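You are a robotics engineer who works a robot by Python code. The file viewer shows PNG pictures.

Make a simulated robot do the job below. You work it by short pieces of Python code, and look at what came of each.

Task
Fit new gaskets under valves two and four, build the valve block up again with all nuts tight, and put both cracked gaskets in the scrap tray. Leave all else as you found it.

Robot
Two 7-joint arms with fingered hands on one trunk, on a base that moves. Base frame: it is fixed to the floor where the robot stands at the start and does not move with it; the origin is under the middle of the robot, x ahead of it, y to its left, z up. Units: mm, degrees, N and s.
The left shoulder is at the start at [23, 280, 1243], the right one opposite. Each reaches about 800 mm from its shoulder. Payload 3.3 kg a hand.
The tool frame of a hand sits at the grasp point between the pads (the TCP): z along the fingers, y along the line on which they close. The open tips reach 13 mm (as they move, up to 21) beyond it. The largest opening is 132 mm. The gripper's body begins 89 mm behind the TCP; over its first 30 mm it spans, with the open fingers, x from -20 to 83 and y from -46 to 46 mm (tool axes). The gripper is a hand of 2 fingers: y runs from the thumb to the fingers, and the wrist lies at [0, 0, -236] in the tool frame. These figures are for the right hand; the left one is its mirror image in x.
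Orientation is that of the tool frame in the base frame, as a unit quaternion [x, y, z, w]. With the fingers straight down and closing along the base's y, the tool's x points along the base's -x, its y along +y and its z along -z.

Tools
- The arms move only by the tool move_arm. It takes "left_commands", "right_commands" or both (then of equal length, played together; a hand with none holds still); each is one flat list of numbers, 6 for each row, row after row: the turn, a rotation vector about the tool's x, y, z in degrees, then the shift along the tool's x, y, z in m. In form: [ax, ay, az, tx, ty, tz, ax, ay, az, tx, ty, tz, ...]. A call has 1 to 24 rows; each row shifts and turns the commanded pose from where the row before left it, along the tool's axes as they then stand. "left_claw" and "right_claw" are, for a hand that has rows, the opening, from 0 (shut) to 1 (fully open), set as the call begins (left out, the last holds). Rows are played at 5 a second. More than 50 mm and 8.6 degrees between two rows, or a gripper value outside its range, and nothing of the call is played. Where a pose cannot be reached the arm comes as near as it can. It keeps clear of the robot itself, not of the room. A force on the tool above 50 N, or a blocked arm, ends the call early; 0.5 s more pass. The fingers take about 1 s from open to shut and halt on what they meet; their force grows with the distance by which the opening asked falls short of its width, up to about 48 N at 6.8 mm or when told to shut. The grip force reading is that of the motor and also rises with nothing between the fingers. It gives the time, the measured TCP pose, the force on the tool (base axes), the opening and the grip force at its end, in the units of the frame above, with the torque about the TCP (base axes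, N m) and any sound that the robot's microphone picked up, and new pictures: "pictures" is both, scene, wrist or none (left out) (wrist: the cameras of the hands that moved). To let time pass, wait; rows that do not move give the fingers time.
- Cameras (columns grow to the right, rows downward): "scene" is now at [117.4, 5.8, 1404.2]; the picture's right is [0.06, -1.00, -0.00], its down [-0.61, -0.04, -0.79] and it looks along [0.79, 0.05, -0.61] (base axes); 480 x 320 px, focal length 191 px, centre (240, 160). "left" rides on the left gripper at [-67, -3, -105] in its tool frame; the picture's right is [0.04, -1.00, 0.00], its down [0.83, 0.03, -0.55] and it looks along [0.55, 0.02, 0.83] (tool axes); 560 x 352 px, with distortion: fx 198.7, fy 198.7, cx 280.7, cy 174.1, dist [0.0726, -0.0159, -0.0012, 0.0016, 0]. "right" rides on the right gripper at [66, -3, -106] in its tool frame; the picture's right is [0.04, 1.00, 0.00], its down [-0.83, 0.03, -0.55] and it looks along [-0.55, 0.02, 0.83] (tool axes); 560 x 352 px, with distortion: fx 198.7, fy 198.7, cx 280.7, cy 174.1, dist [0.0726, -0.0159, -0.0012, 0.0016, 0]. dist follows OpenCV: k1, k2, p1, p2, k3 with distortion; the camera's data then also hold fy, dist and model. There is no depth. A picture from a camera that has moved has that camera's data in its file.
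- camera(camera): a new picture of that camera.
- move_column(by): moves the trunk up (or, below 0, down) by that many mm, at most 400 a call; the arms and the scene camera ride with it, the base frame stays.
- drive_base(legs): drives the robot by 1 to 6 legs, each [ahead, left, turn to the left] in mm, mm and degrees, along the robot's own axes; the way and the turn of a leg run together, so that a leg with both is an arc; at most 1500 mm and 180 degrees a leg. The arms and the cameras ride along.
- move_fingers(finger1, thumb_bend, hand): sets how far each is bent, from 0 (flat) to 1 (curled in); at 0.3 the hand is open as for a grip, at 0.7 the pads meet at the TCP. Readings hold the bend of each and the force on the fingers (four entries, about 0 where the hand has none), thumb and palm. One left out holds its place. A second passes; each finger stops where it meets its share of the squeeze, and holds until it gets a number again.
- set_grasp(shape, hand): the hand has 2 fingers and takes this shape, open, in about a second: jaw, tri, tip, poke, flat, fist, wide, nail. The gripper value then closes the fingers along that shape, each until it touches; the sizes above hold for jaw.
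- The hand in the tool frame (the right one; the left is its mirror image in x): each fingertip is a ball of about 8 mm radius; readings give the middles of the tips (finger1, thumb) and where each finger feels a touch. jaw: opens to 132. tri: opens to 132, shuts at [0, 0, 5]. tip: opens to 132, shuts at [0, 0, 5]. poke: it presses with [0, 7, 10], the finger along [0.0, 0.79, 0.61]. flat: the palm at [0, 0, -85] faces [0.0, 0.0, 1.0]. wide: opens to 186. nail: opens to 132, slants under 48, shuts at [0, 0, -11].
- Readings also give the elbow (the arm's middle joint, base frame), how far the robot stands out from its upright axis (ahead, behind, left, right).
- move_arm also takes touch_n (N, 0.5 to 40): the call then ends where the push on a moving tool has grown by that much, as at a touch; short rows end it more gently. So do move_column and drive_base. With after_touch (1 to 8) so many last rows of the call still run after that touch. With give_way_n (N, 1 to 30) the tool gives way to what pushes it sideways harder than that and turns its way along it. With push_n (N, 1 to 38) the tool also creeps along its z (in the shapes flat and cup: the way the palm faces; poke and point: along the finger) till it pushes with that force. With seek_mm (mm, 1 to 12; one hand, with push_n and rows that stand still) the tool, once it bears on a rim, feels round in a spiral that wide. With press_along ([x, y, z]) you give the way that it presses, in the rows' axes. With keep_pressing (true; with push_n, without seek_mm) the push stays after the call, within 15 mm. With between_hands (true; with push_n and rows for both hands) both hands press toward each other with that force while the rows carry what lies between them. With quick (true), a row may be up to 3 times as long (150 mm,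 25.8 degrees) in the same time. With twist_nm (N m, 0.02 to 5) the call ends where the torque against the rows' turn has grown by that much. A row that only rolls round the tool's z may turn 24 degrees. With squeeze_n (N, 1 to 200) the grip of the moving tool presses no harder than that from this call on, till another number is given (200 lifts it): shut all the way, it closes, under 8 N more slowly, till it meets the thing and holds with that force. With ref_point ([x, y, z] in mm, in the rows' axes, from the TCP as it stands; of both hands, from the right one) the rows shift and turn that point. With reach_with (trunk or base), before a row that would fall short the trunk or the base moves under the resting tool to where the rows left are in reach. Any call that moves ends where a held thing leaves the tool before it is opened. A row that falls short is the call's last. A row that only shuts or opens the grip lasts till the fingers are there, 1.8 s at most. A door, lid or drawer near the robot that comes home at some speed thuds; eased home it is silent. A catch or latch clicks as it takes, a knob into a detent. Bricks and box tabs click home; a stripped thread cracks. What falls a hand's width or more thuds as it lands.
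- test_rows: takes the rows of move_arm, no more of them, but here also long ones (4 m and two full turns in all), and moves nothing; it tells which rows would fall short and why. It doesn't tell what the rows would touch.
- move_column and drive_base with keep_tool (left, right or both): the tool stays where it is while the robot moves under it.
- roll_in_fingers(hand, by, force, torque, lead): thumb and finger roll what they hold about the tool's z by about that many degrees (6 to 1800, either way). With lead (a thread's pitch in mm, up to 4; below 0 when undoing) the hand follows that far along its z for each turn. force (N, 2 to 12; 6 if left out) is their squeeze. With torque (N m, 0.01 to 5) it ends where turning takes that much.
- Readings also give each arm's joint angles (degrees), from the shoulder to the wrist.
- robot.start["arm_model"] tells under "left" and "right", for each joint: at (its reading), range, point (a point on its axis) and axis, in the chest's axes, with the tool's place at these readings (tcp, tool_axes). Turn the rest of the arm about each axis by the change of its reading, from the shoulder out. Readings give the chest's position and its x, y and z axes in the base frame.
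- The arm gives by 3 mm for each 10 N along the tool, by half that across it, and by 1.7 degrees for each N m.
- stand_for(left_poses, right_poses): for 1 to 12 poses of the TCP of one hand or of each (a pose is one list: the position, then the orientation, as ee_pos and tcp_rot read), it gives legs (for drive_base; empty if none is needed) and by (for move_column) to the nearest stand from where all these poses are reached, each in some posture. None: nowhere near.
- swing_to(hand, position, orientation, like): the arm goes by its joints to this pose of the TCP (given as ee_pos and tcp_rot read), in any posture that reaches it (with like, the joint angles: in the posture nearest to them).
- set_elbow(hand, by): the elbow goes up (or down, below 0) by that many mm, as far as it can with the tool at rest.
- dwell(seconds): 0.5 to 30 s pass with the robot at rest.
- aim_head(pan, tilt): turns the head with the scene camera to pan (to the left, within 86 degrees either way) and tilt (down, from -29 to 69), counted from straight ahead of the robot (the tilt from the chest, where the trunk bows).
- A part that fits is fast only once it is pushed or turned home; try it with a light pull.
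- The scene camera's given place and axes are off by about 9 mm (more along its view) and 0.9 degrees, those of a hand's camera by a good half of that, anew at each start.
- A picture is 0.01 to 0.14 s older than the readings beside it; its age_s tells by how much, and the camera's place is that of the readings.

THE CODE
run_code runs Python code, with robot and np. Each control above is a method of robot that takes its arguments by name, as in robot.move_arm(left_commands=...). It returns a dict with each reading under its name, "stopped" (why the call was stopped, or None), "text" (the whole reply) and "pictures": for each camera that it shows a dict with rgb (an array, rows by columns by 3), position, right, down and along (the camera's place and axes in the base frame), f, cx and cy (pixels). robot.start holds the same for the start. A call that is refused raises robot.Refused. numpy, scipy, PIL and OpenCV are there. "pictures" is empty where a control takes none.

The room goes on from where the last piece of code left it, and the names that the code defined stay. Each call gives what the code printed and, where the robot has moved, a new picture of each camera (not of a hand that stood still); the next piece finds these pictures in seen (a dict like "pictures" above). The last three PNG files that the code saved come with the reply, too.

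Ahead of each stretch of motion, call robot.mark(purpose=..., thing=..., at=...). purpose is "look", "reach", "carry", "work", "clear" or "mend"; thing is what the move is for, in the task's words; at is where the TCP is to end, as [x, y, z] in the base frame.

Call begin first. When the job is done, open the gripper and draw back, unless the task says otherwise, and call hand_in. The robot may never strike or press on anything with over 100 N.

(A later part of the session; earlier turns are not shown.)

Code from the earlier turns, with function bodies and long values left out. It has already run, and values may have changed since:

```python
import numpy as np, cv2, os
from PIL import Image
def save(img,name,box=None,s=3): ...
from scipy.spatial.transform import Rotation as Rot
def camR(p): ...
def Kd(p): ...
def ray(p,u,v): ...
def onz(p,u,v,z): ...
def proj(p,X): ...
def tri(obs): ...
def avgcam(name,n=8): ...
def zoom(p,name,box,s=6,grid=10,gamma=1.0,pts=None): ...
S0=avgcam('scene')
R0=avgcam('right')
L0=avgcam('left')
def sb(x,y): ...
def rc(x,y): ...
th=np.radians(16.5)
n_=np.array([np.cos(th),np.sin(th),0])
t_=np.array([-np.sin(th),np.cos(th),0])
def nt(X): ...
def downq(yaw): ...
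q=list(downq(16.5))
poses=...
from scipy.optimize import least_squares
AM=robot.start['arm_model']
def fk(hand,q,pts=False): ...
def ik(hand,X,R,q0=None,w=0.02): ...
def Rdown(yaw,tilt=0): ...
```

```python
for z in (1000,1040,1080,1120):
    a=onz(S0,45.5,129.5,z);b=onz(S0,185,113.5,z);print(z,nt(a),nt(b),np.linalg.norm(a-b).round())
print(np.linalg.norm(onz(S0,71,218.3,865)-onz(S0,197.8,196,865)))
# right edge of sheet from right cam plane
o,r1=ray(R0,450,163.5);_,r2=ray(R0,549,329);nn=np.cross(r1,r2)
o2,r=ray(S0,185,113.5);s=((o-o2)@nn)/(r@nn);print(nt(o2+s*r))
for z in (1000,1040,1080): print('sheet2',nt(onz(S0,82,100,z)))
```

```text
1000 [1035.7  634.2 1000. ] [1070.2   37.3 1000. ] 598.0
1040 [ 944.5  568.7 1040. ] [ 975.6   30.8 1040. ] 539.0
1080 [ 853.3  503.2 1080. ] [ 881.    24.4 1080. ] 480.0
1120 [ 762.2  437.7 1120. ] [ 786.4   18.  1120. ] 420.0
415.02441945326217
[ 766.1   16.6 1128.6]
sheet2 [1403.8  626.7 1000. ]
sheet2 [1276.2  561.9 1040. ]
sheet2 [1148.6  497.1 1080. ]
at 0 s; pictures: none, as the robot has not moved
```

```python
ST=dict(robot.start)
def upd(r):
    for k,v in r.items():
        if k not in('pictures','text'): ST[k]=v
    return r
def pose(hand='right',r=None):
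    r=r or ST
    return np.array(r[hand+'_ee_pos'],float),Rot.from_quat(r[hand+'_tcp_rot']).as_matrix()
def rows_from(X0,R0_,plist):
    rows=[];X,R=X0,R0_
    for X1,R1 in plist:
        rows+=list(np.degrees(Rot.from_matrix(R.T@R1).as_rotvec()))+list(R.T@(X1-X)/1000);X,R=X1,R1
    return [float(v) for v in rows]
def interp(X0,Ra,wps,step=35,astep=7.5,ease=True):
    out=[];X,R=X0,Ra
    for w in wps:
        X1=np.array(w[0],float);R1=R if w[1] is None else w[1];st=w[2] if len(w)>2 else step
        rv=Rot.from_matrix(R.T@R1).as_rotvec()
        n=max(1,int(np.ceil(max(np.linalg.norm(X1-X)/st,np.degrees(np.linalg.norm(rv))/astep)-1e-6)))
        for i in range(1,n+1): out.append((X+(X1-X)*i/n,R@Rot.from_rotvec(rv*i/n).as_matrix()))
        X,R=X1,R1
    return out
def brief(r,hand='right'):
    X,R=pose(hand,r)
    e=Rot.from_matrix(R@Rot.from_quat([0,1,0,0]).as_matrix().T).as_euler('ZYX',degrees=True)
    print('t',r['t'],'stop',r['stopped'],'| X',X,'nt',nt(X),'ypr',e,'F',r[hand+'_contact_force'],'M',r[hand+'_moment'],'gap',r[hand+'_finger_gap'],'gf',r[hand+'_finger_force'],{k:v for k,v in r.items() if 'sound' in k or 'heard' in k})
def go(wps,hand='right',claw=None,step=35,astep=7.5,hold=0,test=False,**kw):
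    X,R=pose(hand);pl=interp(X,R,wps,step,astep);pl+= [pl[-1]]*hold
    rows=rows_from(X,R,pl)
    if test:
        print(len(pl),robot.test_rows(**{hand+'_commands':rows})['text']);return
    assert len(pl)<=24,len(pl)
    a={hand+'_commands':rows}
    if claw is not None:a[hand+'_claw']=float(claw)
    r=upd(robot.move_arm(**a,**kw));brief(r,hand);return r
go([([275,270,1190],None)],'left',test=True)
robot.mark(purpose='clear',thing='idle left hand, away from the instruction sheet',at=[275,270,1190])
r=go([([275,270,1190],None)],'left',step=45)
print(r['text'])
```

```text
6 every row is in reach
left fingertips at the last pose, as now bent (base frame): [[272.0, 344.0, 1186.0], [272.0, 195.0, 1186.0]]
t 2.2 stop None | X [ 268.6  270.6 1192.2] nt [ 334.4  183.2 1192.2] ypr [-0.1  0.   0. ] F [0.0, 0.7, 0.3] M [-0.02, 0.03, 0.01] gap 132.0 gf 0.1 {}
t: 2.2
left_ee_pos: [268.6, 270.6, 1192.2]
left_tcp_rot: [0.001, 1.0, 0.0, 0.0]
left_contact_force: [0.0, 0.7, 0.3]
left_moment: [-0.02, 0.03, 0.01]
left_finger_gap: 132.0
left_finger_force: 0.1
left_shape: jaw
left_bend: [0.3, 0.3]
left_finger forces: [0.0, 0.1, 0.1, 0.0, 0.1, 0.1]
left_fingertips: [[0.1, 74.7, 4.9], [-0.3, -74.5, 4.6]]
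left_joint angles: [162.4, 36.7, -119.8, 122.9, -76.6, 55.0, -102.5]
left_elbow: [116.1, 431.6, 1471.9]
right_ee_pos: [442.5, -162.6, 1132.4]
right_tcp_rot: [0.0, 1.0, -0.001, 0.0]
right_contact_force: [0.1, 0.9, -0.8]
right_moment: [0.0, 0.01, 0.02]
right_finger_gap: 131.8
right_finger_force: 0.1
right_shape: jaw
right_bend: [0.3, 0.3]
right_finger forces: [0.1, 0.0, 0.0, 0.0, 0.0, 0.0]
right_fingertips: [[-0.3, 73.6, 5.1], [-0.4, -73.9, 4.8]]
right_joint angles: [129.9, 4.8, -118.7, 68.6, -83.9, 44.6, 56.1]
right_elbow: [256.9, -280.5, 1416.2]
left joints allow a turn about the tool's z of: [70.0, -270.0]
trunk travel left (down, up): [-524.0, 237.0]
robot x, y, heading: [0.7, -1.7, -0.1]
stands out: [492.0, 280.0, 506.0, 353.0]
chest position: [7.9, 1.8, 1241.7]
chest axes: [[0.9998, 0.0, -0.0181], [0.0, 1.0, -0.0008], [0.0181, 0.0008, 0.9998]]
head pan, tilt: [3.4, 37.2]
at 2 s; pictures: scene, left
```

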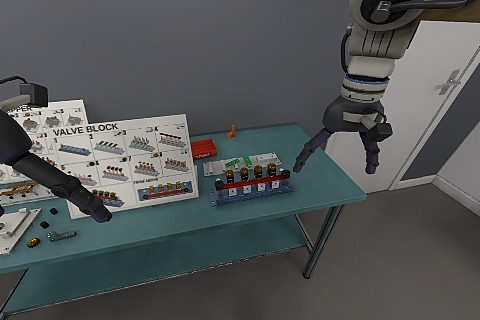

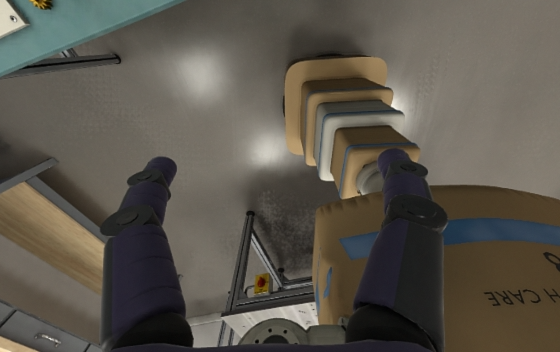

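```python
tgt=285*n_+80*t_
a=np.radians(16.5);V=np.array([[np.sin(a)/a,-(1-np.cos(a))/a],[(1-np.cos(a))/a,np.sin(a)/a]])
al=np.linalg.solve(V,tgt[:2]);print(tgt,al)
robot.mark(purpose='reach',thing='valve block (stand at the bench)',at=[float(v) for v in 726*n_-83*t_+[0,0,1132]])
r=upd(robot.drive_base(legs=[[float(al[0]),float(al[1]),16.5]]));print(r['text'])
print(nt([*r['robot x, y, heading'][:2],0]))
```

```text
[250.5 157.6   0. ] [271.5 120.5]
t: 4.9
left_ee_pos: [429.5, 494.8, 1192.1]
left_tcp_rot: [-0.144, 0.99, -0.001, 0.001]
left_contact_force: [-0.4, 1.1, -0.6]
left_moment: [-0.01, 0.0, -0.01]
left_finger_gap: 132.0
left_finger_force: 0.0
left_shape: jaw
left_bend: [0.3, 0.3]
left_finger forces: [0.1, 0.0, 0.1, 0.0, 0.1, 0.1]
left_fingertips: [[0.1, 74.7, 4.9], [-0.3, -74.5, 4.6]]
left_joint angles: [162.4, 36.7, -119.6, 123.1, -76.5, 55.0, -102.2]
left_elbow: [236.1, 609.6, 1470.5]
right_ee_pos: [720.9, 128.3, 1132.4]
right_tcp_rot: [-0.144, 0.99, 0.001, 0.0]
right_contact_force: [0.1, 0.1, 0.1]
right_moment: [0.01, 0.04, 0.03]
right_finger_gap: 131.8
right_finger_force: 0.1
right_shape: jaw
right_bend: [0.3, 0.3]
right_finger forces: [0.0, 0.0, 0.1, 0.0, 0.1, 0.0]
right_fingertips: [[-0.3, 73.6, 5.1], [-0.4, -73.9, 4.8]]
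right_joint angles: [130.0, 5.1, -118.5, 69.0, -83.9, 44.5, 56.3]
right_elbow: [577.3, -35.8, 1413.7]
trunk travel left (down, up): [-524.0, 237.0]
robot x, y, heading: [251.1, 159.1, 16.9]
stands out: [491.0, 301.0, 506.0, 354.0]
chest position: [256.5, 159.9, 1243.3]
chest axes: [[0.958, 0.2862, -0.0174], [-0.2863, 0.9581, -0.0004], [0.0165, 0.0053, 0.9998]]
head pan, tilt: [3.4, 37.2]
[285.9  81.2   0. ]
at 5 s; pictures: scene, right, left
```

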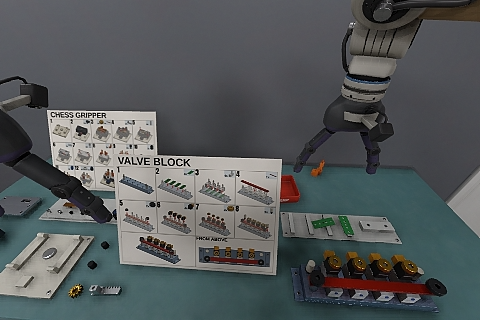

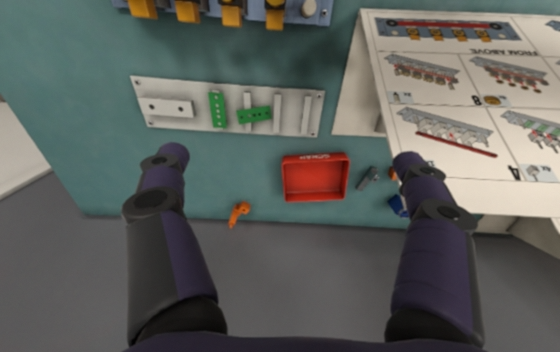

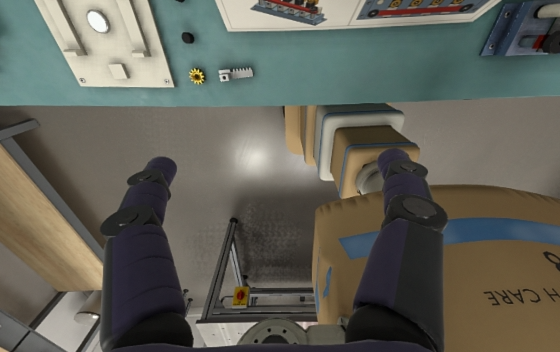

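```python
S1=avgcam('scene');R1=avgcam('right');L1=avgcam('left')
zoom(S1,'a.png',(112,150,288,280),8,grid=0)
zoom(R1,'b.png',(110,0,370,210),5)
robot.mark(purpose='look',thing='valve block')
r=upd(robot.aim_head(pan=-35,tilt=55))
S2=avgcam('scene')
zoom(S2,'c.png',(150,80,370,250),6)
```

```text
at 6 s; pictures: scene, a.png, b.png, c.png
```

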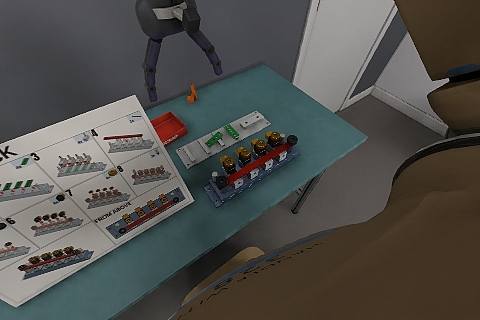

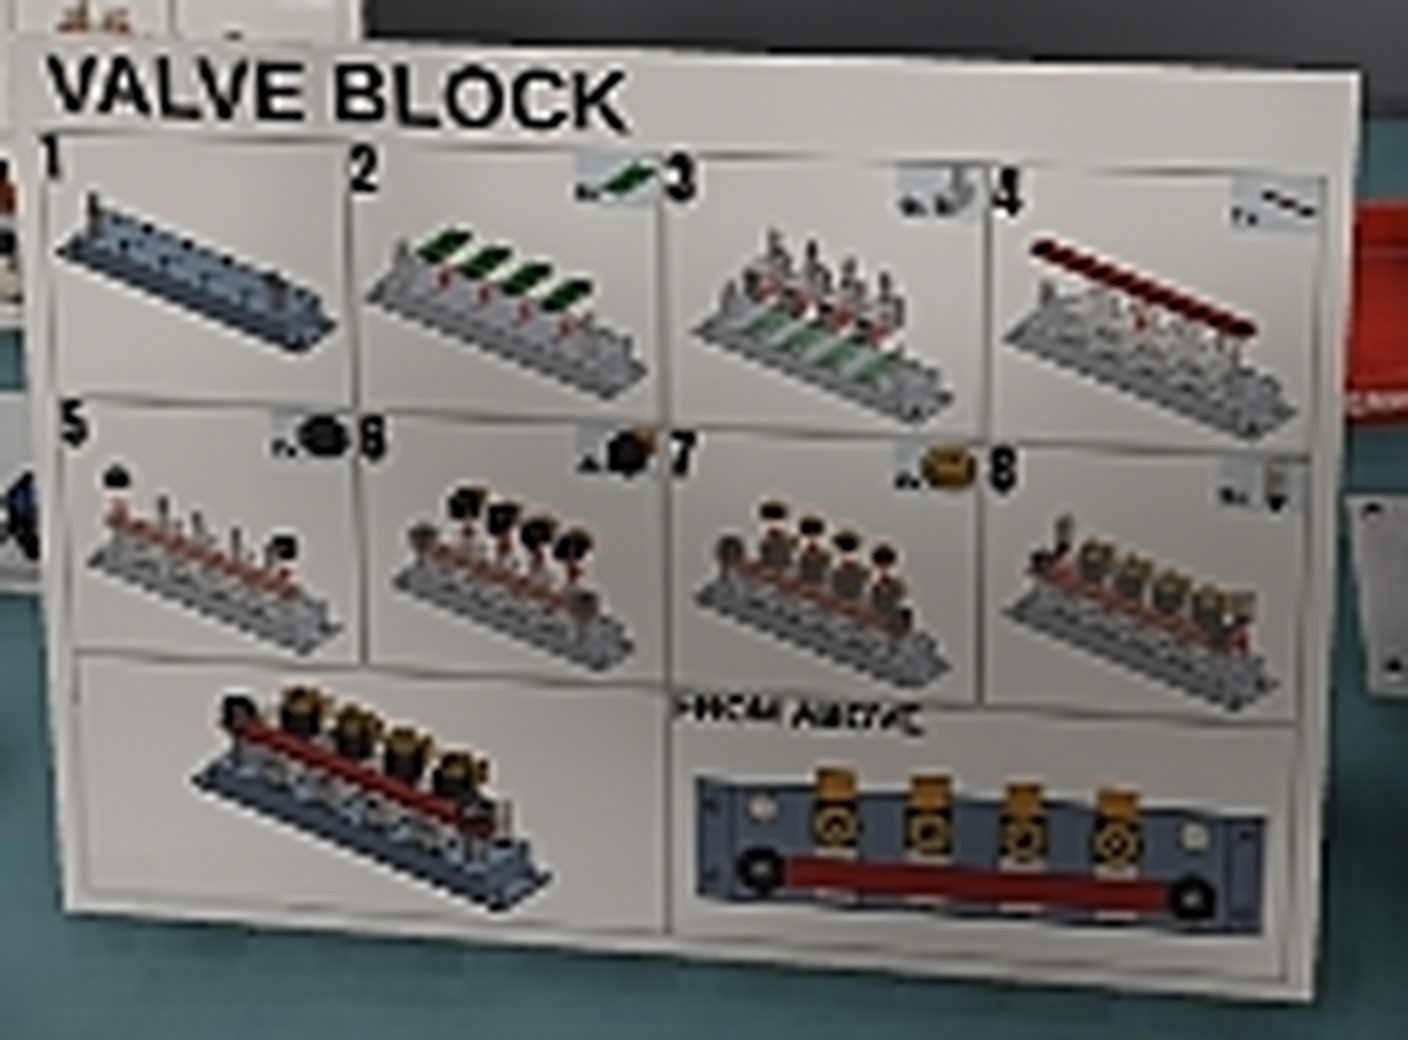

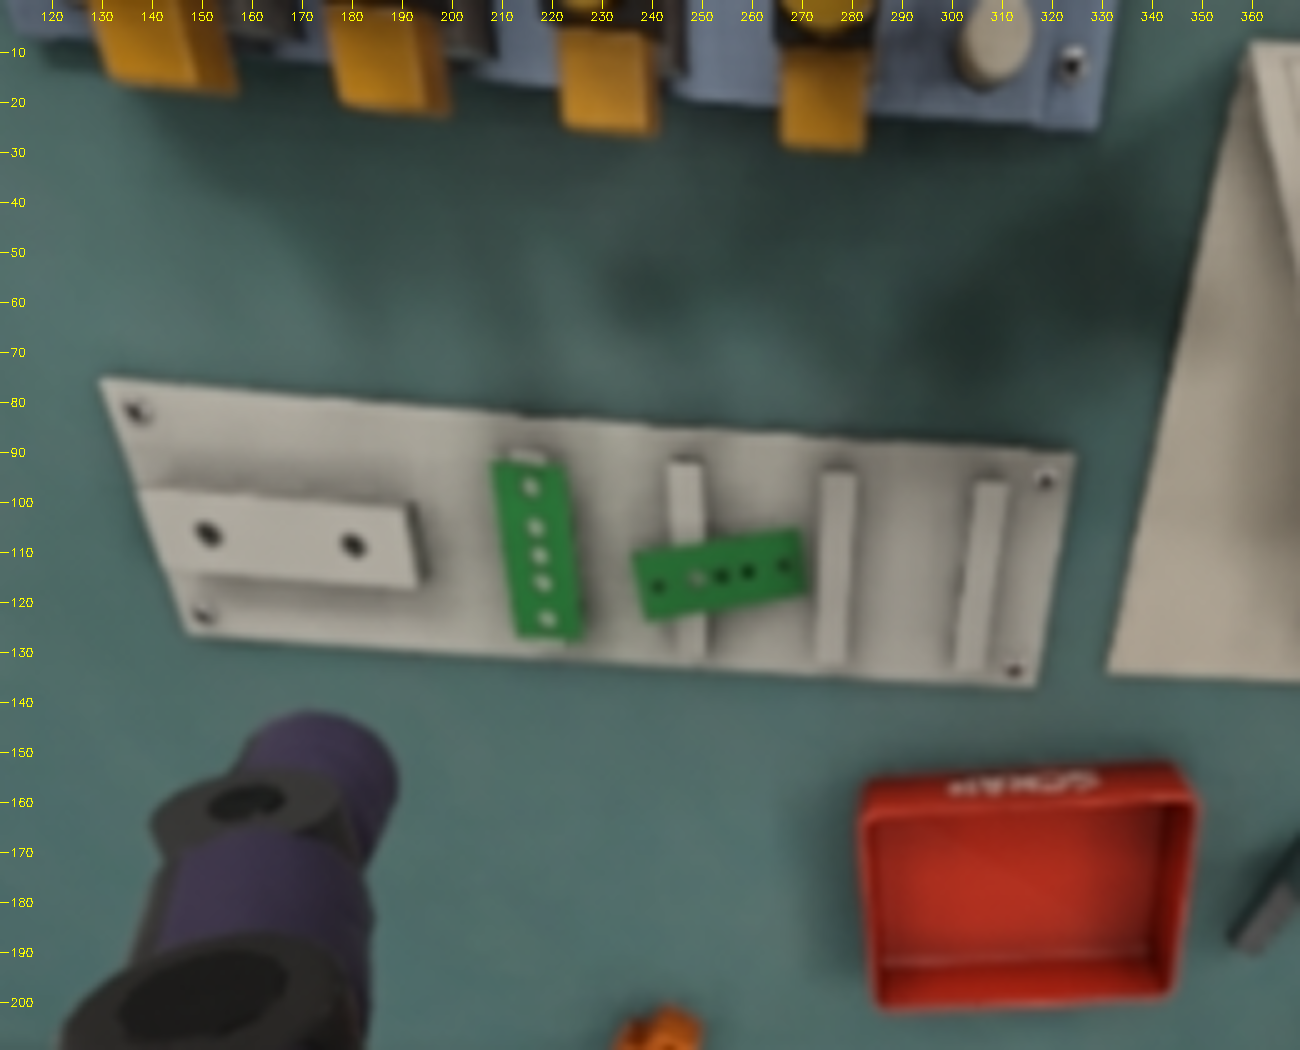

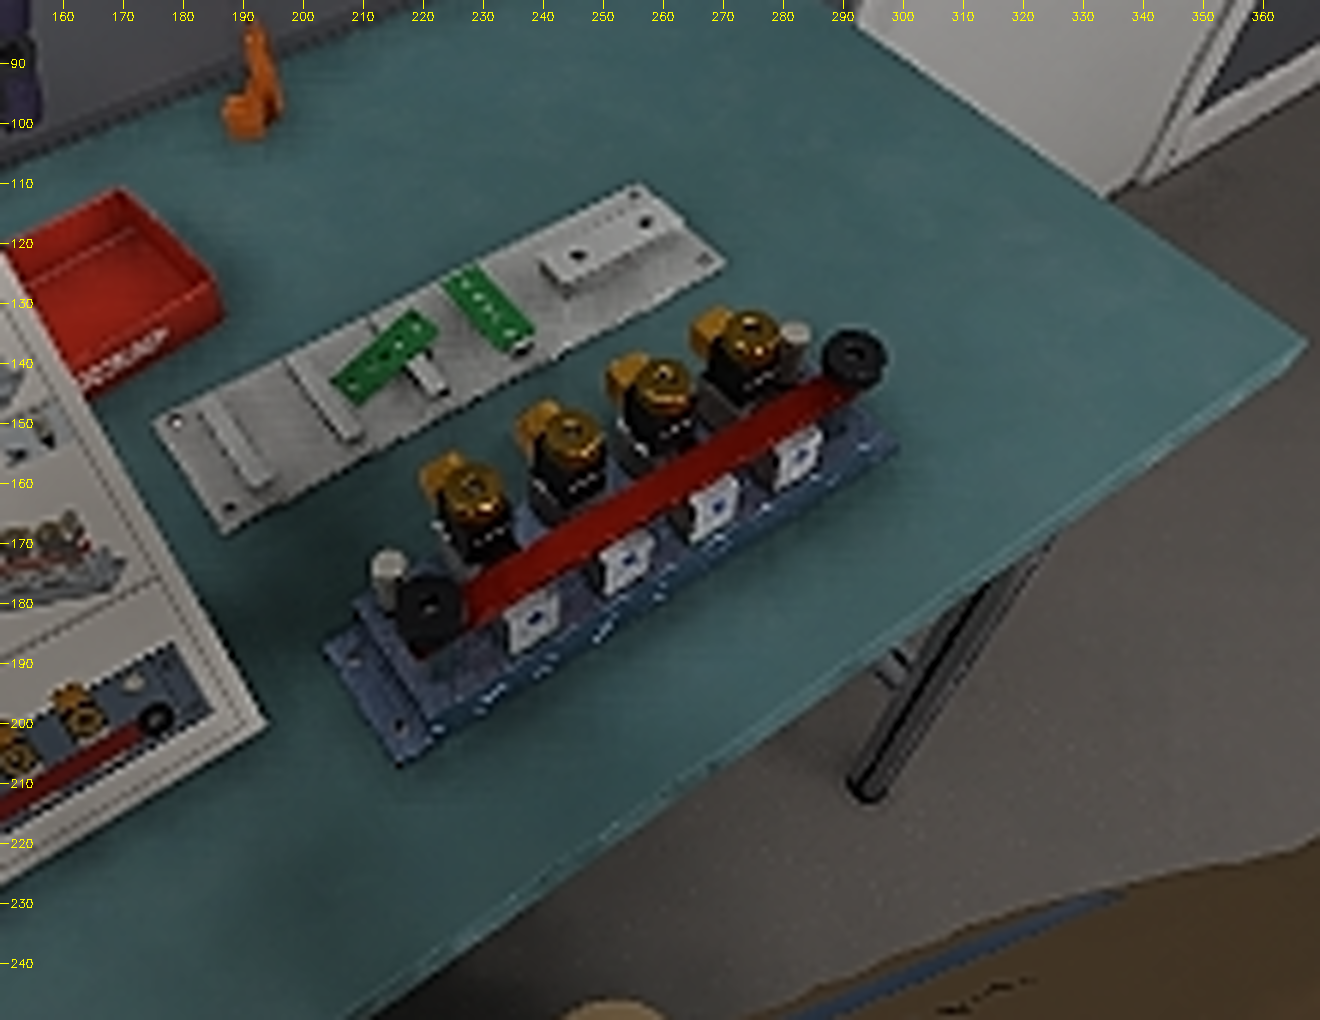

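```python
def W(n,t,z): return n*n_+t*t_+np.array([0,0,z],float)
def RY(yaw=0,tilt=0): return Rdown(16.5+yaw,tilt)
def L(v): return [round(float(a),1) for a in v]
go([(W(590,-185,1045),RY(0))],test=True)
robot.mark(purpose='reach',thing='clamp nut of the valve block',at=L(W(590,-185,1045)))
r=go([(W(590,-185,1045),RY(0))],step=35)
R2=avgcam('right'); print(R2['position'],nt(R2['position']))
zoom(R2,'a.png',(120,20,440,220),4)
```

```text
6 every row is in reach
right fingertips at the last pose, as now bent (base frame): [[596.0, 60.0, 1041.0], [638.0, -82.0, 1041.0]]
t 8.6 stop None | X [ 618.   -13.5 1043.6] nt [ 588.7 -188.5 1043.6] ypr [16.6  0.1  0.1] F [-0.1, 0.4, -0.1] M [0.02, 0.02, -0.02] gap 131.8 gf 0.0 {}
[ 554.2  -35.3 1150.3] [ 521.4 -191.2 1150.3]
at 9 s; pictures: scene, right, a.png
```

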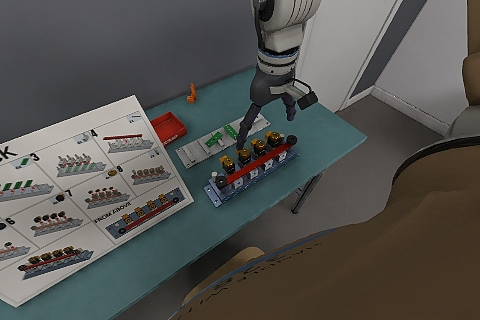

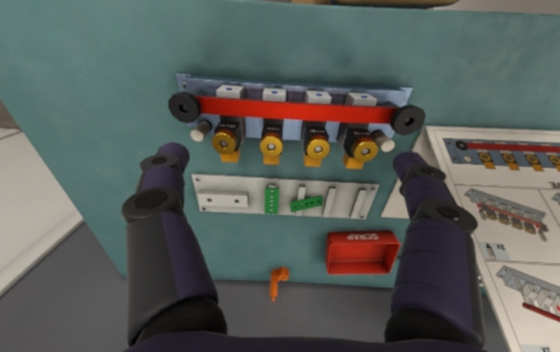

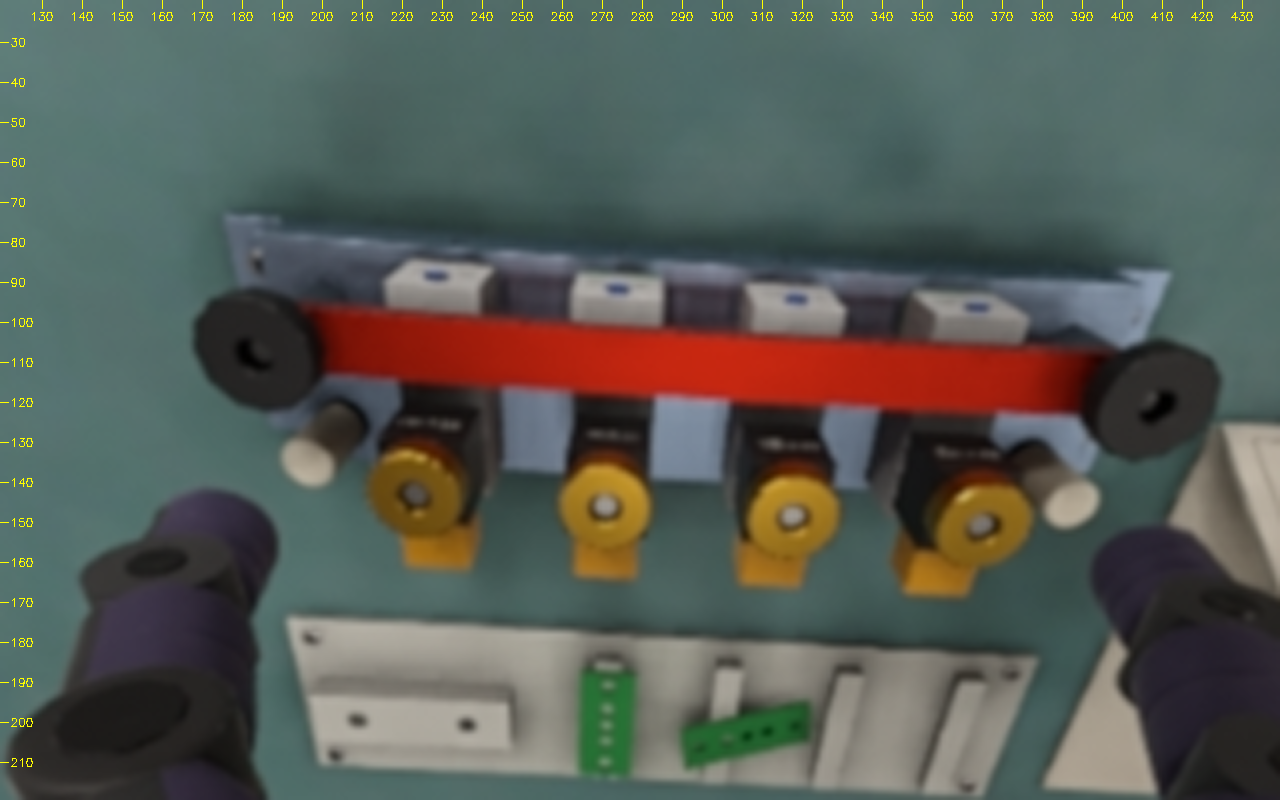

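```python
def zoomr(p,name,box,s=8,rot=False,gamma=1.0,sharp=0):
    img=p['rgb'].astype(np.float32);x0,y0,x1,y1=box
    if sharp: img=img+sharp*(img-cv2.GaussianBlur(img,(0,0),1.0))
    c=cv2.resize(img[y0:y1,x0:x1],None,fx=s,fy=s,interpolation=cv2.INTER_LANCZOS4)
    c=(255*np.clip(c/255.,0,1)**gamma).astype(np.uint8)
    if rot:c=c[::-1,::-1]
    Image.fromarray(np.ascontiguousarray(c)).save(name)
zoomr(R0,'a.png',(280,140,440,225),9,True,.8,1.5)
zoomr(S1,'b.png',(285,240,455,320),8,False,.7,.5)
zoomr(R2,'c.png',(165,65,430,175),5,True,.8,1.5)
```

```text
at 9 s; pictures: a.png, b.png, c.png
```

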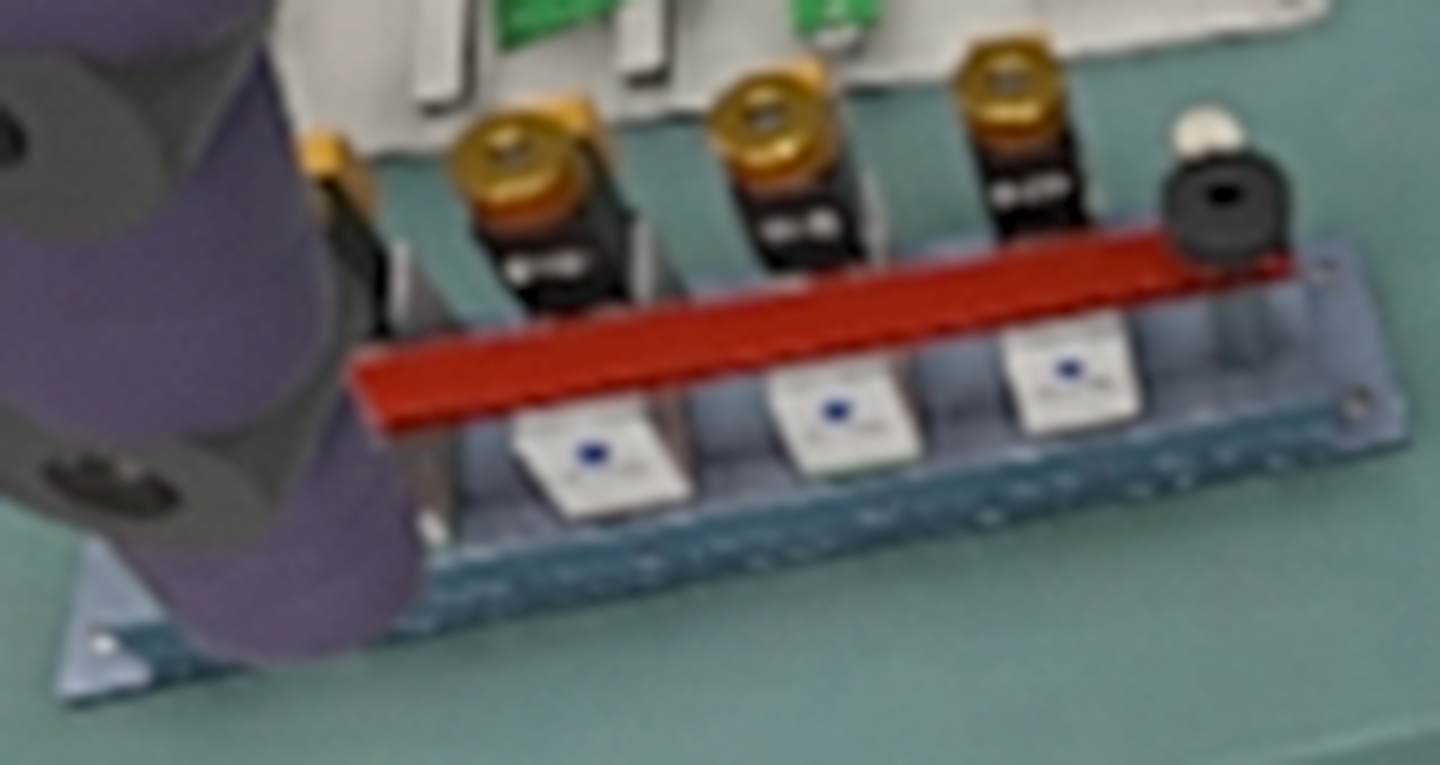

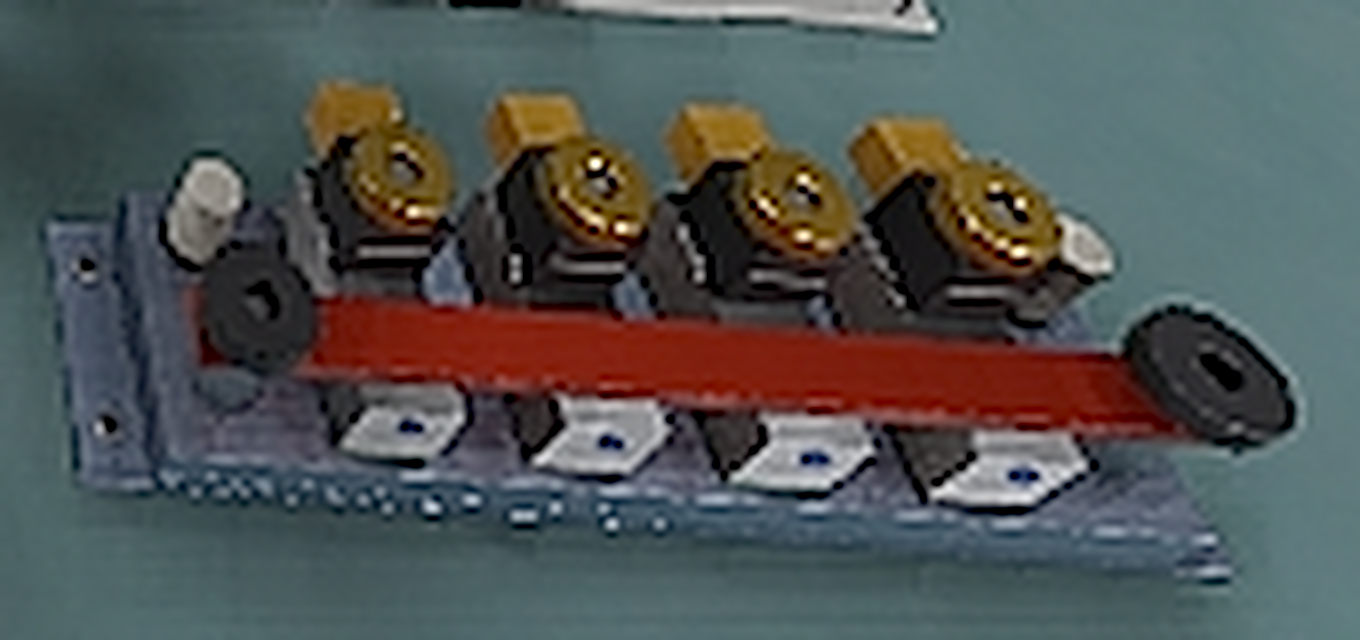

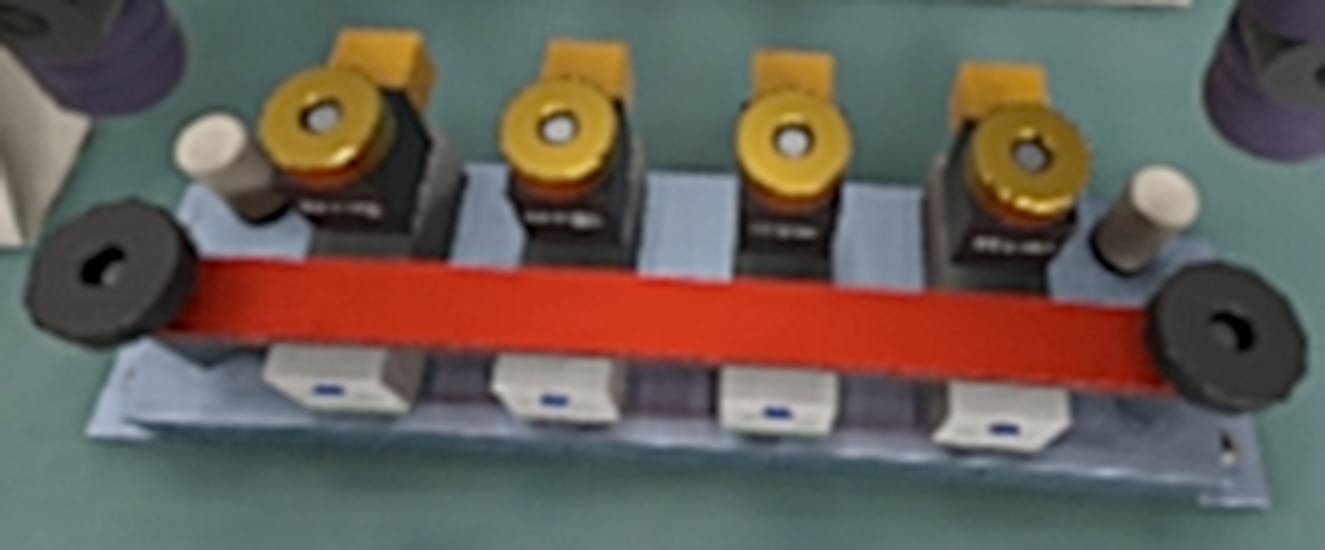

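```python
zoom(R2,'a.png',(160,65,300,225),8,gamma=.7)
zoom(R2,'b.png',(290,70,435,230),8,gamma=.7)
zoom(R0,'c.png',(280,140,440,250),8,gamma=.7)
```

```text
at 9 s; pictures: a.png, b.png, c.png
```

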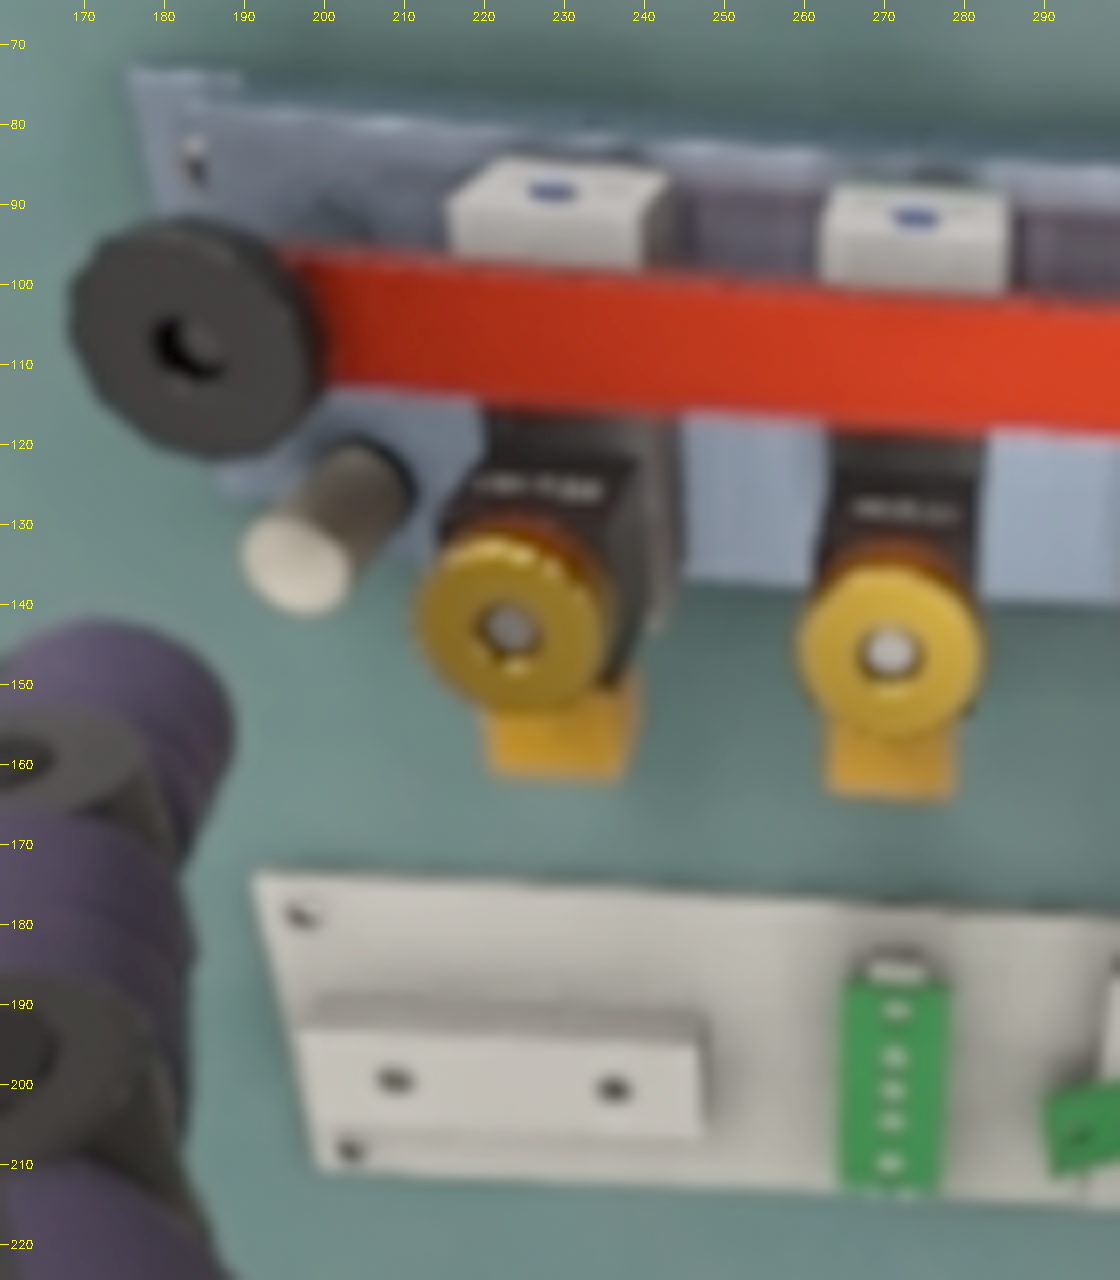

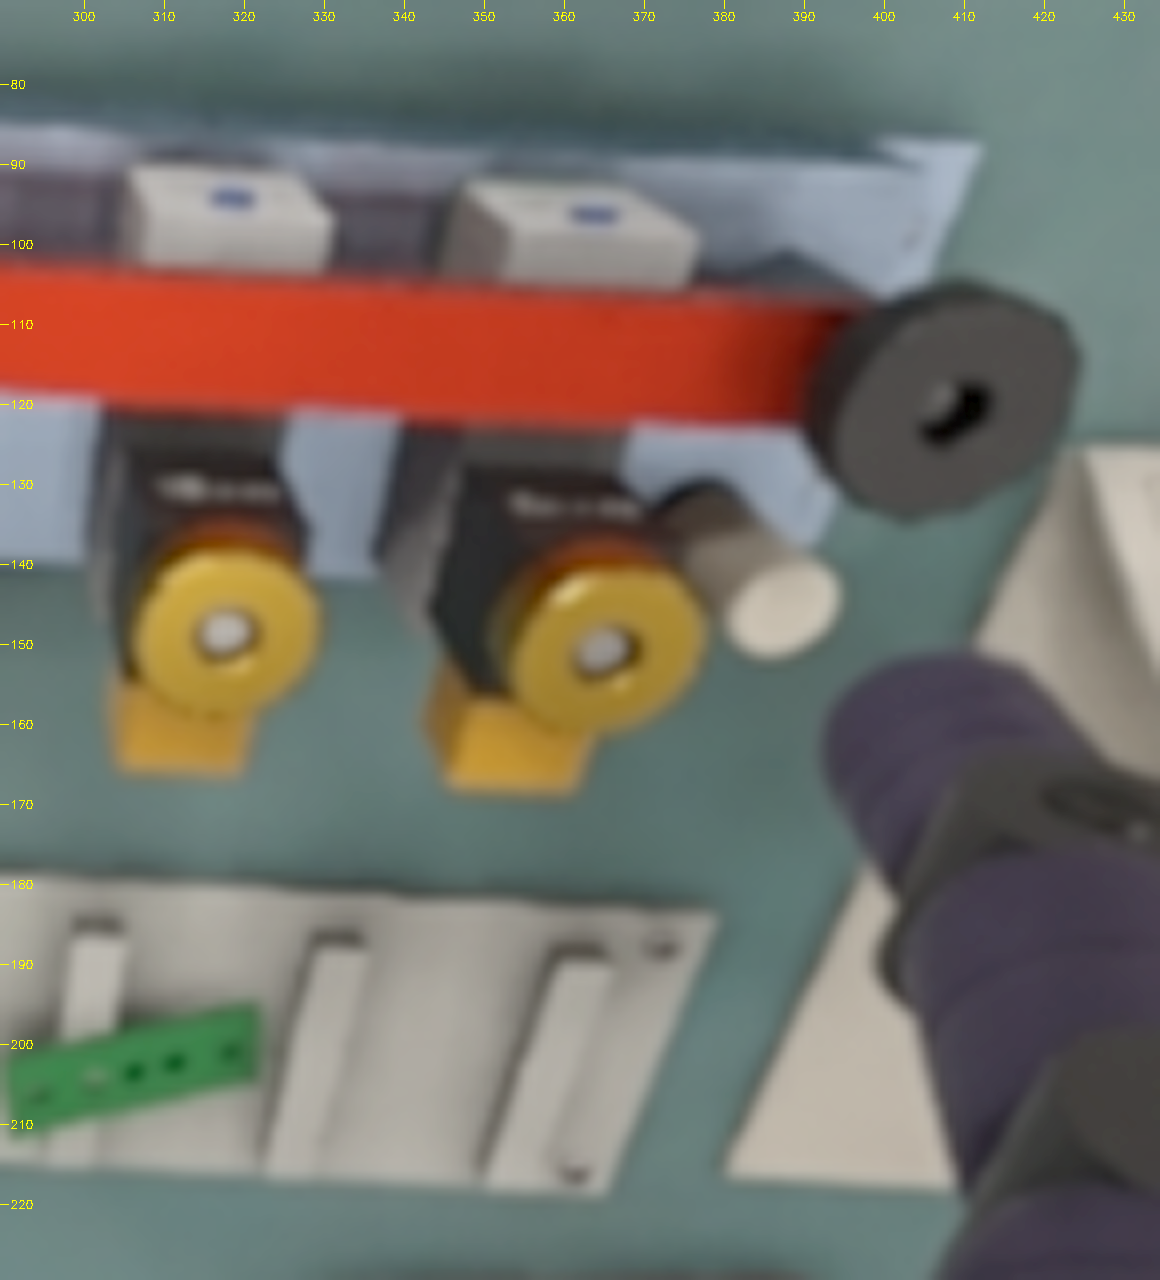

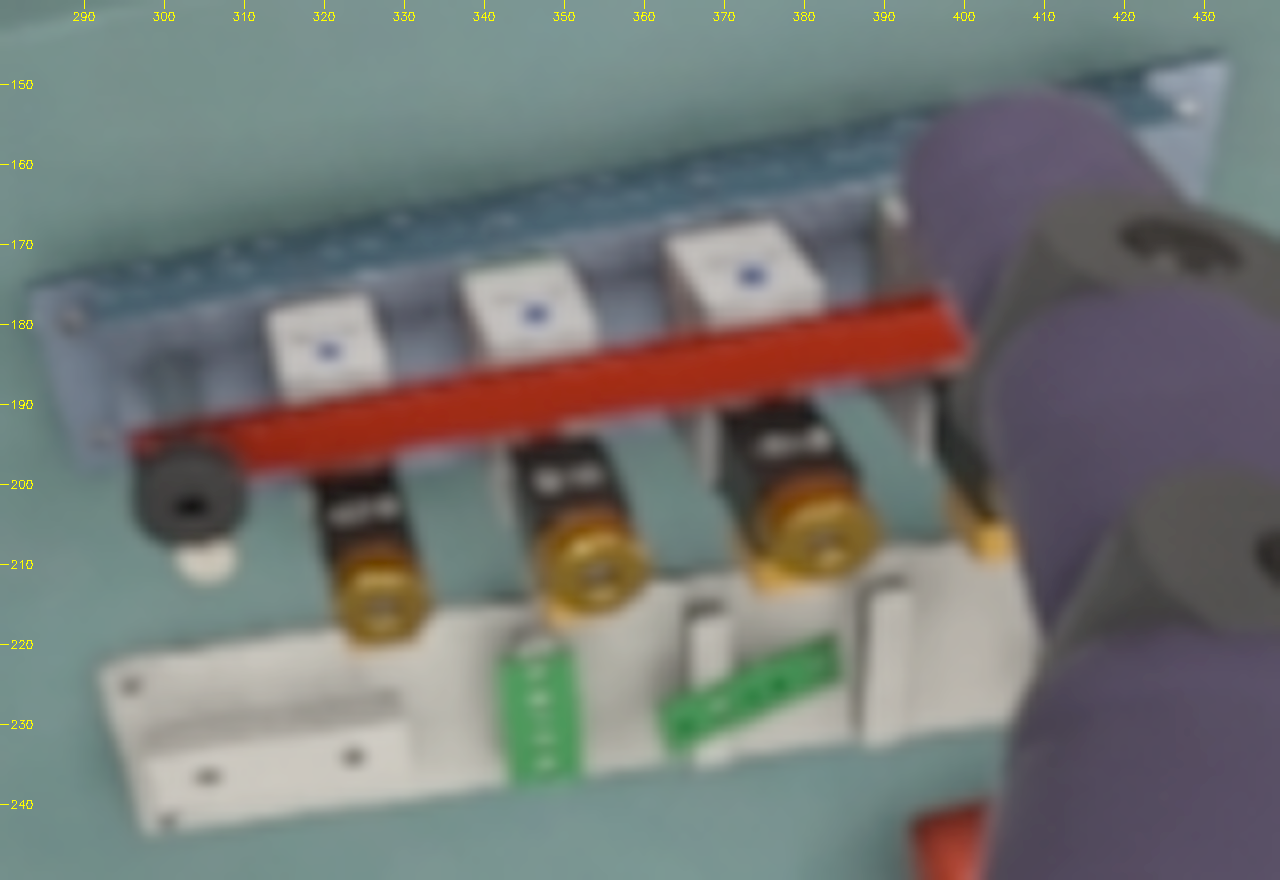

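```python
VIEWS={'S0':('scene',S0),'S1':('scene',S1),'S2':('scene',S2),'R0':('right',R0),'R1':('right',R1),'R2':('right',R2)}
OBS=[]
def add(v,x0,y0,s,d,sig=None):
    for k,(X,Y) in d.items(): OBS.append((v,k,x0+X/s-.5,y0+Y/s-.5,sig or (0.35 if v[0]=='R' else 0.5)))
def G(n,l): return {f'{n}_{i}':p for i,p in enumerate(l)}
add('R2',160,65,8,dict(plateFR=(128,68),dot4=(553,191),dot3=(915,217),nutR=(188,347),silR=(296,564),core4=(510,627),core3=(890,652),rackFR=(251,872),rackBR=(318,1170),scFR=(304,914),scBR=(350,1148),h1=(395,1080),h2=(613,1089),**G('g2',[(896,1009),(894,1056),(893,1089),(892,1120),(890,1162)])))
add('R2',290,70,8,dict(dot2=(233,198),dot1=(595,215),plateFL=(985,142),nutL=(955,413),silL=(784,610),core2=(225,633),core1=(602,649),rackFL=(718,911),rackBL=(608,1195),scFL=(660,945),scBL=(574,1173),**G('g1',[(40,1096),(95,1082),(134,1071),(175,1062),(231,1052)])))
add('R0',280,140,8,dict(plateFR=(28,288),plateFL=(1229,55),dot4=(329,351),dot3=(535,313),dot2=(752,275),nutR=(191,503),silR=(207,560),core4=(382,608),core3=(597,574),core2=(824,541),rackFR=(100,665),rackBR=(145,835),scFR=(131,685),scBR=(167,821),h1=(207,776),h2=(353,757),**G('g2',[(537,670),(540,699),(541,718),(543,737),(546,763)]),**G('g1',[(686,725),(719,706),(749,696),(780,685),(819,668)])))
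add('R1',110,0,5,dict(rackFR=(100,378),rackBR=(188,632),rackFL=(1076,454),rackBL=(1036,686),scFR=(138,412),scBR=(205,613),scFL=(1046,480),scBL=(1014,668),h1=(208,534),h2=(353,545),plateBL=(1098,130),**G('g2',[(531,486),(535,526),(540,555),(543,582),(548,618)]),**G('g1',[(658,586),(697,579),(721,576),(748,571),(784,566)])))
add('S2',150,80,6,dict(nutL=(430,607),nutR=(855,353),silL=(389,563),silR=(794,334),core1=(474,487),core2=(573,428),core3=(665,376),core4=(752,328),dot1=(536,617),dot2=(630,561),dot3=(718,507),dot4=(800,455),rackFL=(224,535),rackBL=(152,421),rackFR=(727,262),rackBR=(637,182),scFL=(230,508),scBL=(177,421),scFR=(705,259),scBR=(634,194),h1=(646,222),h2=(578,255),plateFL=(400,765),plateFR=(899,447),plateBL=(322,650)))
add('S1',285,240,8,dict(nutL=(262,298),nutR=(1222,372),silL=(213,185),silR=(1082,245),core1=(403,170),core2=(600,182),core3=(803,196),core4=(1008,205),dot1=(410,426),dot2=(612,441),dot3=(815,458),dot4=(1022,474),plateFL=(80,486),plateBL=(47,222),plateFR=(1232,572),rackFR=(940,32)))
add('S0',190,110,7,dict(nutL=(201,513),nutR=(675,437),dot1=(296,568),dot2=(400,551),dot3=(501,535),dot4=(599,515),rackBL=(91,369),rackFL=(100,464),rackBR=(590,297),rackFR=(638,377),h1=(577,324),h2=(499,334),plateFL=(147,675),plateFR=(736,565)))
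CAL={'scene':np.zeros(6),'right':np.zeros(6)}
def corr(p,c):
    R=camR(p);q=dict(p);q['position']=np.array(p['position'])+R.T@c[:3]
    R2_=Rot.from_rotvec(np.radians(c[3:6])).as_matrix().T@R
    q['right'],q['down'],q['along']=R2_;return q
def C(p,name='right'): return corr(p,CAL[name])
def bundle(show=True,extra=None):
    names=sorted({o[1] for o in OBS});names=[k for k in names if sum(o[1]==k for o in OBS)>1]
    obs=[o for o in OBS if o[1] in names];vs=list(VIEWS)
    X0=np.array([tri([(C(VIEWS[v][1],VIEWS[v][0]),u,w) for v,k2,u,w,s in obs if k2==k])[0] for k in names])
    byv={v:[o for o in obs if o[0]==v] for v in vs}
    def f(x):
        cal={'scene':x[:6],'right':x[6:12]};dv=x[12:12+6*len(vs)].reshape(-1,6);X=x[12+6*len(vs):].reshape(-1,3);res=[]
        for i,v in enumerate(vs):
            if not byv[v]: continue
            p=corr(VIEWS[v][1],cal[VIEWS[v][0]]+dv[i]);o=byv[v]
            res.append(((proj(p,X[[names.index(a[1]) for a in o]])-np.array([a[2:4] for a in o]))/np.array([a[4] for a in o])[:,None]).ravel())
        res+= [x[:6]/[5,5,7,.6,.6,.6],x[6:12]/[3,3,4,.35,.35,.35],(dv/[.4,.4,.4,.06,.06,.06]).ravel()]
        if extra: res.append(extra(dict(zip(names,X)),cal))
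        return np.concatenate(res)
    s=least_squares(f,np.r_[CAL['scene'],CAL['right'],np.zeros(6*len(vs)),X0.ravel()],loss='soft_l1',f_scale=2)
    CAL['scene'],CAL['right']=s.x[:6],s.x[6:12]
    cov=np.linalg.inv(s.jac.T@s.jac);sd=np.sqrt(np.diag(cov))
    PT=dict(zip(names,s.x[12+6*len(vs):].reshape(-1,3)))
    print('rms',np.sqrt(np.mean(s.fun**2)).round(2),{k:v.round(2).tolist() for k,v in CAL.items()},'sd',sd[6:12].round(2).tolist())
    print('dv',dict(zip(vs,s.x[12:12+6*len(vs)].reshape(-1,6).round(2).tolist())))
    if show:
        for k,d in zip(names,sd[12+6*len(vs):].reshape(-1,3)): print(k,nt(PT[k]),d)
    return PT
PT=bundle()
```

```text
rms 0.44 {'scene': [-0.86, 4.77, 20.35, -0.26, -0.46, 0.99], 'right': [-4.56, 3.38, 0.48, -0.09, -0.4, -0.25]} sd [2.36, 2.29, 3.1, 0.17, 0.18, 0.16]
dv {'S0': [0.04, 0.04, 0.02, -0.02, 0.01, -0.0], 'S1': [-0.14, -0.02, 0.1, 0.01, -0.04, -0.0], 'S2': [0.1, 0.01, -0.09, 0.0, 0.03, 0.01], 'R0': [-0.06, 0.03, -0.03, 0.0, -0.01, 0.02], 'R1': [-0.27, -0.07, -0.11, 0.01, -0.07, -0.01], 'R2': [0.27, 0.1, 0.15, -0.02, 0.07, -0.01]}
core1 [622.7 -99.9 951. ] [2.1 2.4 3.4]
core2 [ 622.  -152.   951.6] [2.2 2.4 3.4]
core3 [ 621.  -204.   951.9] [2.3 2.5 3.5]
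core4 [ 619.9 -255.7  952.3] [2.4 2.6 3.5]
dot1 [576.2 -99.  905.3] [2.  2.3 3.4]
dot2 [ 575.5 -151.2  904.9] [2.1 2.4 3.4]
dot3 [ 574.8 -203.2  904.4] [2.2 2.5 3.4]
dot4 [ 573.9 -255.1  904.9] [2.2 2.6 3.4]
g1_0 [ 783.7 -160.6  871.1] [2.4 2.8 3.6]
g1_1 [ 782.4 -147.3  866.2] [2.4 2.7 3.6]
g1_2 [ 780.9 -138.   864.5] [2.4 2.7 3.6]
g1_3 [ 778.9 -128.   863.1] [2.4 2.7 3.6]
g1_4 [ 777.3 -114.5  860.2] [2.4 2.7 3.6]
g2_0 [ 752.6 -204.8  865. ] [2.4 2.8 3.6]
g2_1 [ 766.1 -205.1  865.7] [2.5 2.8 3.6]
g2_2 [ 776.8 -205.2  864.9] [2.5 2.8 3.6]
g2_3 [ 786.7 -205.3  864.9] [2.5 2.8 3.6]
g2_4 [ 800.6 -205.5  864.7] [2.6 2.8 3.7]
h1 [ 775.1 -320.5  869.7] [2.7 3.  3.7]
h2 [ 775.4 -270.   870.4] [2.6 2.9 3.6]
nutL [593.3 -57.2 936.6] [1.9 2.3 3.3]
nutR [ 589.4 -297.3  936.2] [2.3 2.7 3.5]
plateBL [645.5 -19.5 855.2] [2.  2.4 3.8]
plateFL [573.7 -18.7 854.2] [1.9 2.3 3.4]
plateFR [ 569.9 -335.   853.2] [2.4 2.8 3.6]
rackBL [822.8 -11.3 856.7] [2.4 2.7 3.7]
rackBR [ 818.6 -350.   855.6] [2.9 3.1 3.8]
rackFL [735.3  -9.5 853. ] [2.1 2.5 3.6]
rackFR [ 729.4 -349.   854.1] [2.7 3.  3.7]
scBL [815.5 -21.6 856.6] [2.4 2.7 3.8]
scBR [ 809.9 -340.2  856.9] [2.9 3.1 3.8]
scFL [744.5 -19.6 854.3] [2.2 2.6 3.7]
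scFR [ 739.1 -339.2  855.8] [2.7 3.  3.7]
silL [631.6 -57.6 916.9] [2.  2.4 3.5]
silR [ 627.6 -297.9  917.1] [2.5 2.7 3.6]
at 9 s; pictures: none, as the robot has not moved
```

```python
robot.mark(purpose='reach',thing='left clamp nut',at=L(W(593.3,-57.2,975)))
r=upd(robot.set_grasp(shape='tip',hand='right'));print(r['right_fingertips'],r['right_bend'])
r=go([(W(593,-110,1020),RY(-0.9)),(W(593.3,-57.2,975),RY(-0.9))],claw=52/132,step=28,hold=1)
print(r['right_fingertips'],r['right_bend'],r['right_joint angles'],{k:v for k,v in r.items() if 'allow' in k})
R3=avgcam('right')
X,R=pose()
tips=[X+R@np.array(f) for f in r['right_fingertips']]
pts=list(proj(C(R3),[PT['nutL'],PT['silL'],PT['core1'],PT['core2'],PT['dot1'],PT['dot2'],PT['plateFL']]+tips))
zoom(R3,'a.png',(130,50,400,250),5,gamma=.7,pts=pts)
```

```text
[[-0.3, 73.6, 5.1], [-0.4, -73.9, 4.8]] [0.3, 0.3]
t 11.4 stop None | X [582.4 115.2 978.6] nt [591.1 -55.  978.6] ypr [15.6 -0.4 -0.2] F [0.3, 0.4, 0.3] M [0.01, 0.01, 0.01] gap 39.3 gf 0.0 {}
[[-0.6, 18.6, 2.2], [0.0, -29.2, 4.3]] [0.64, 0.56] [118.5, 13.6, -113.4, 121.9, -62.4, 14.0, 107.3] {"right joints allow a turn about the tool's z of": [60.0, -280.0]}
at 12 s; pictures: scene, right, a.png
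```

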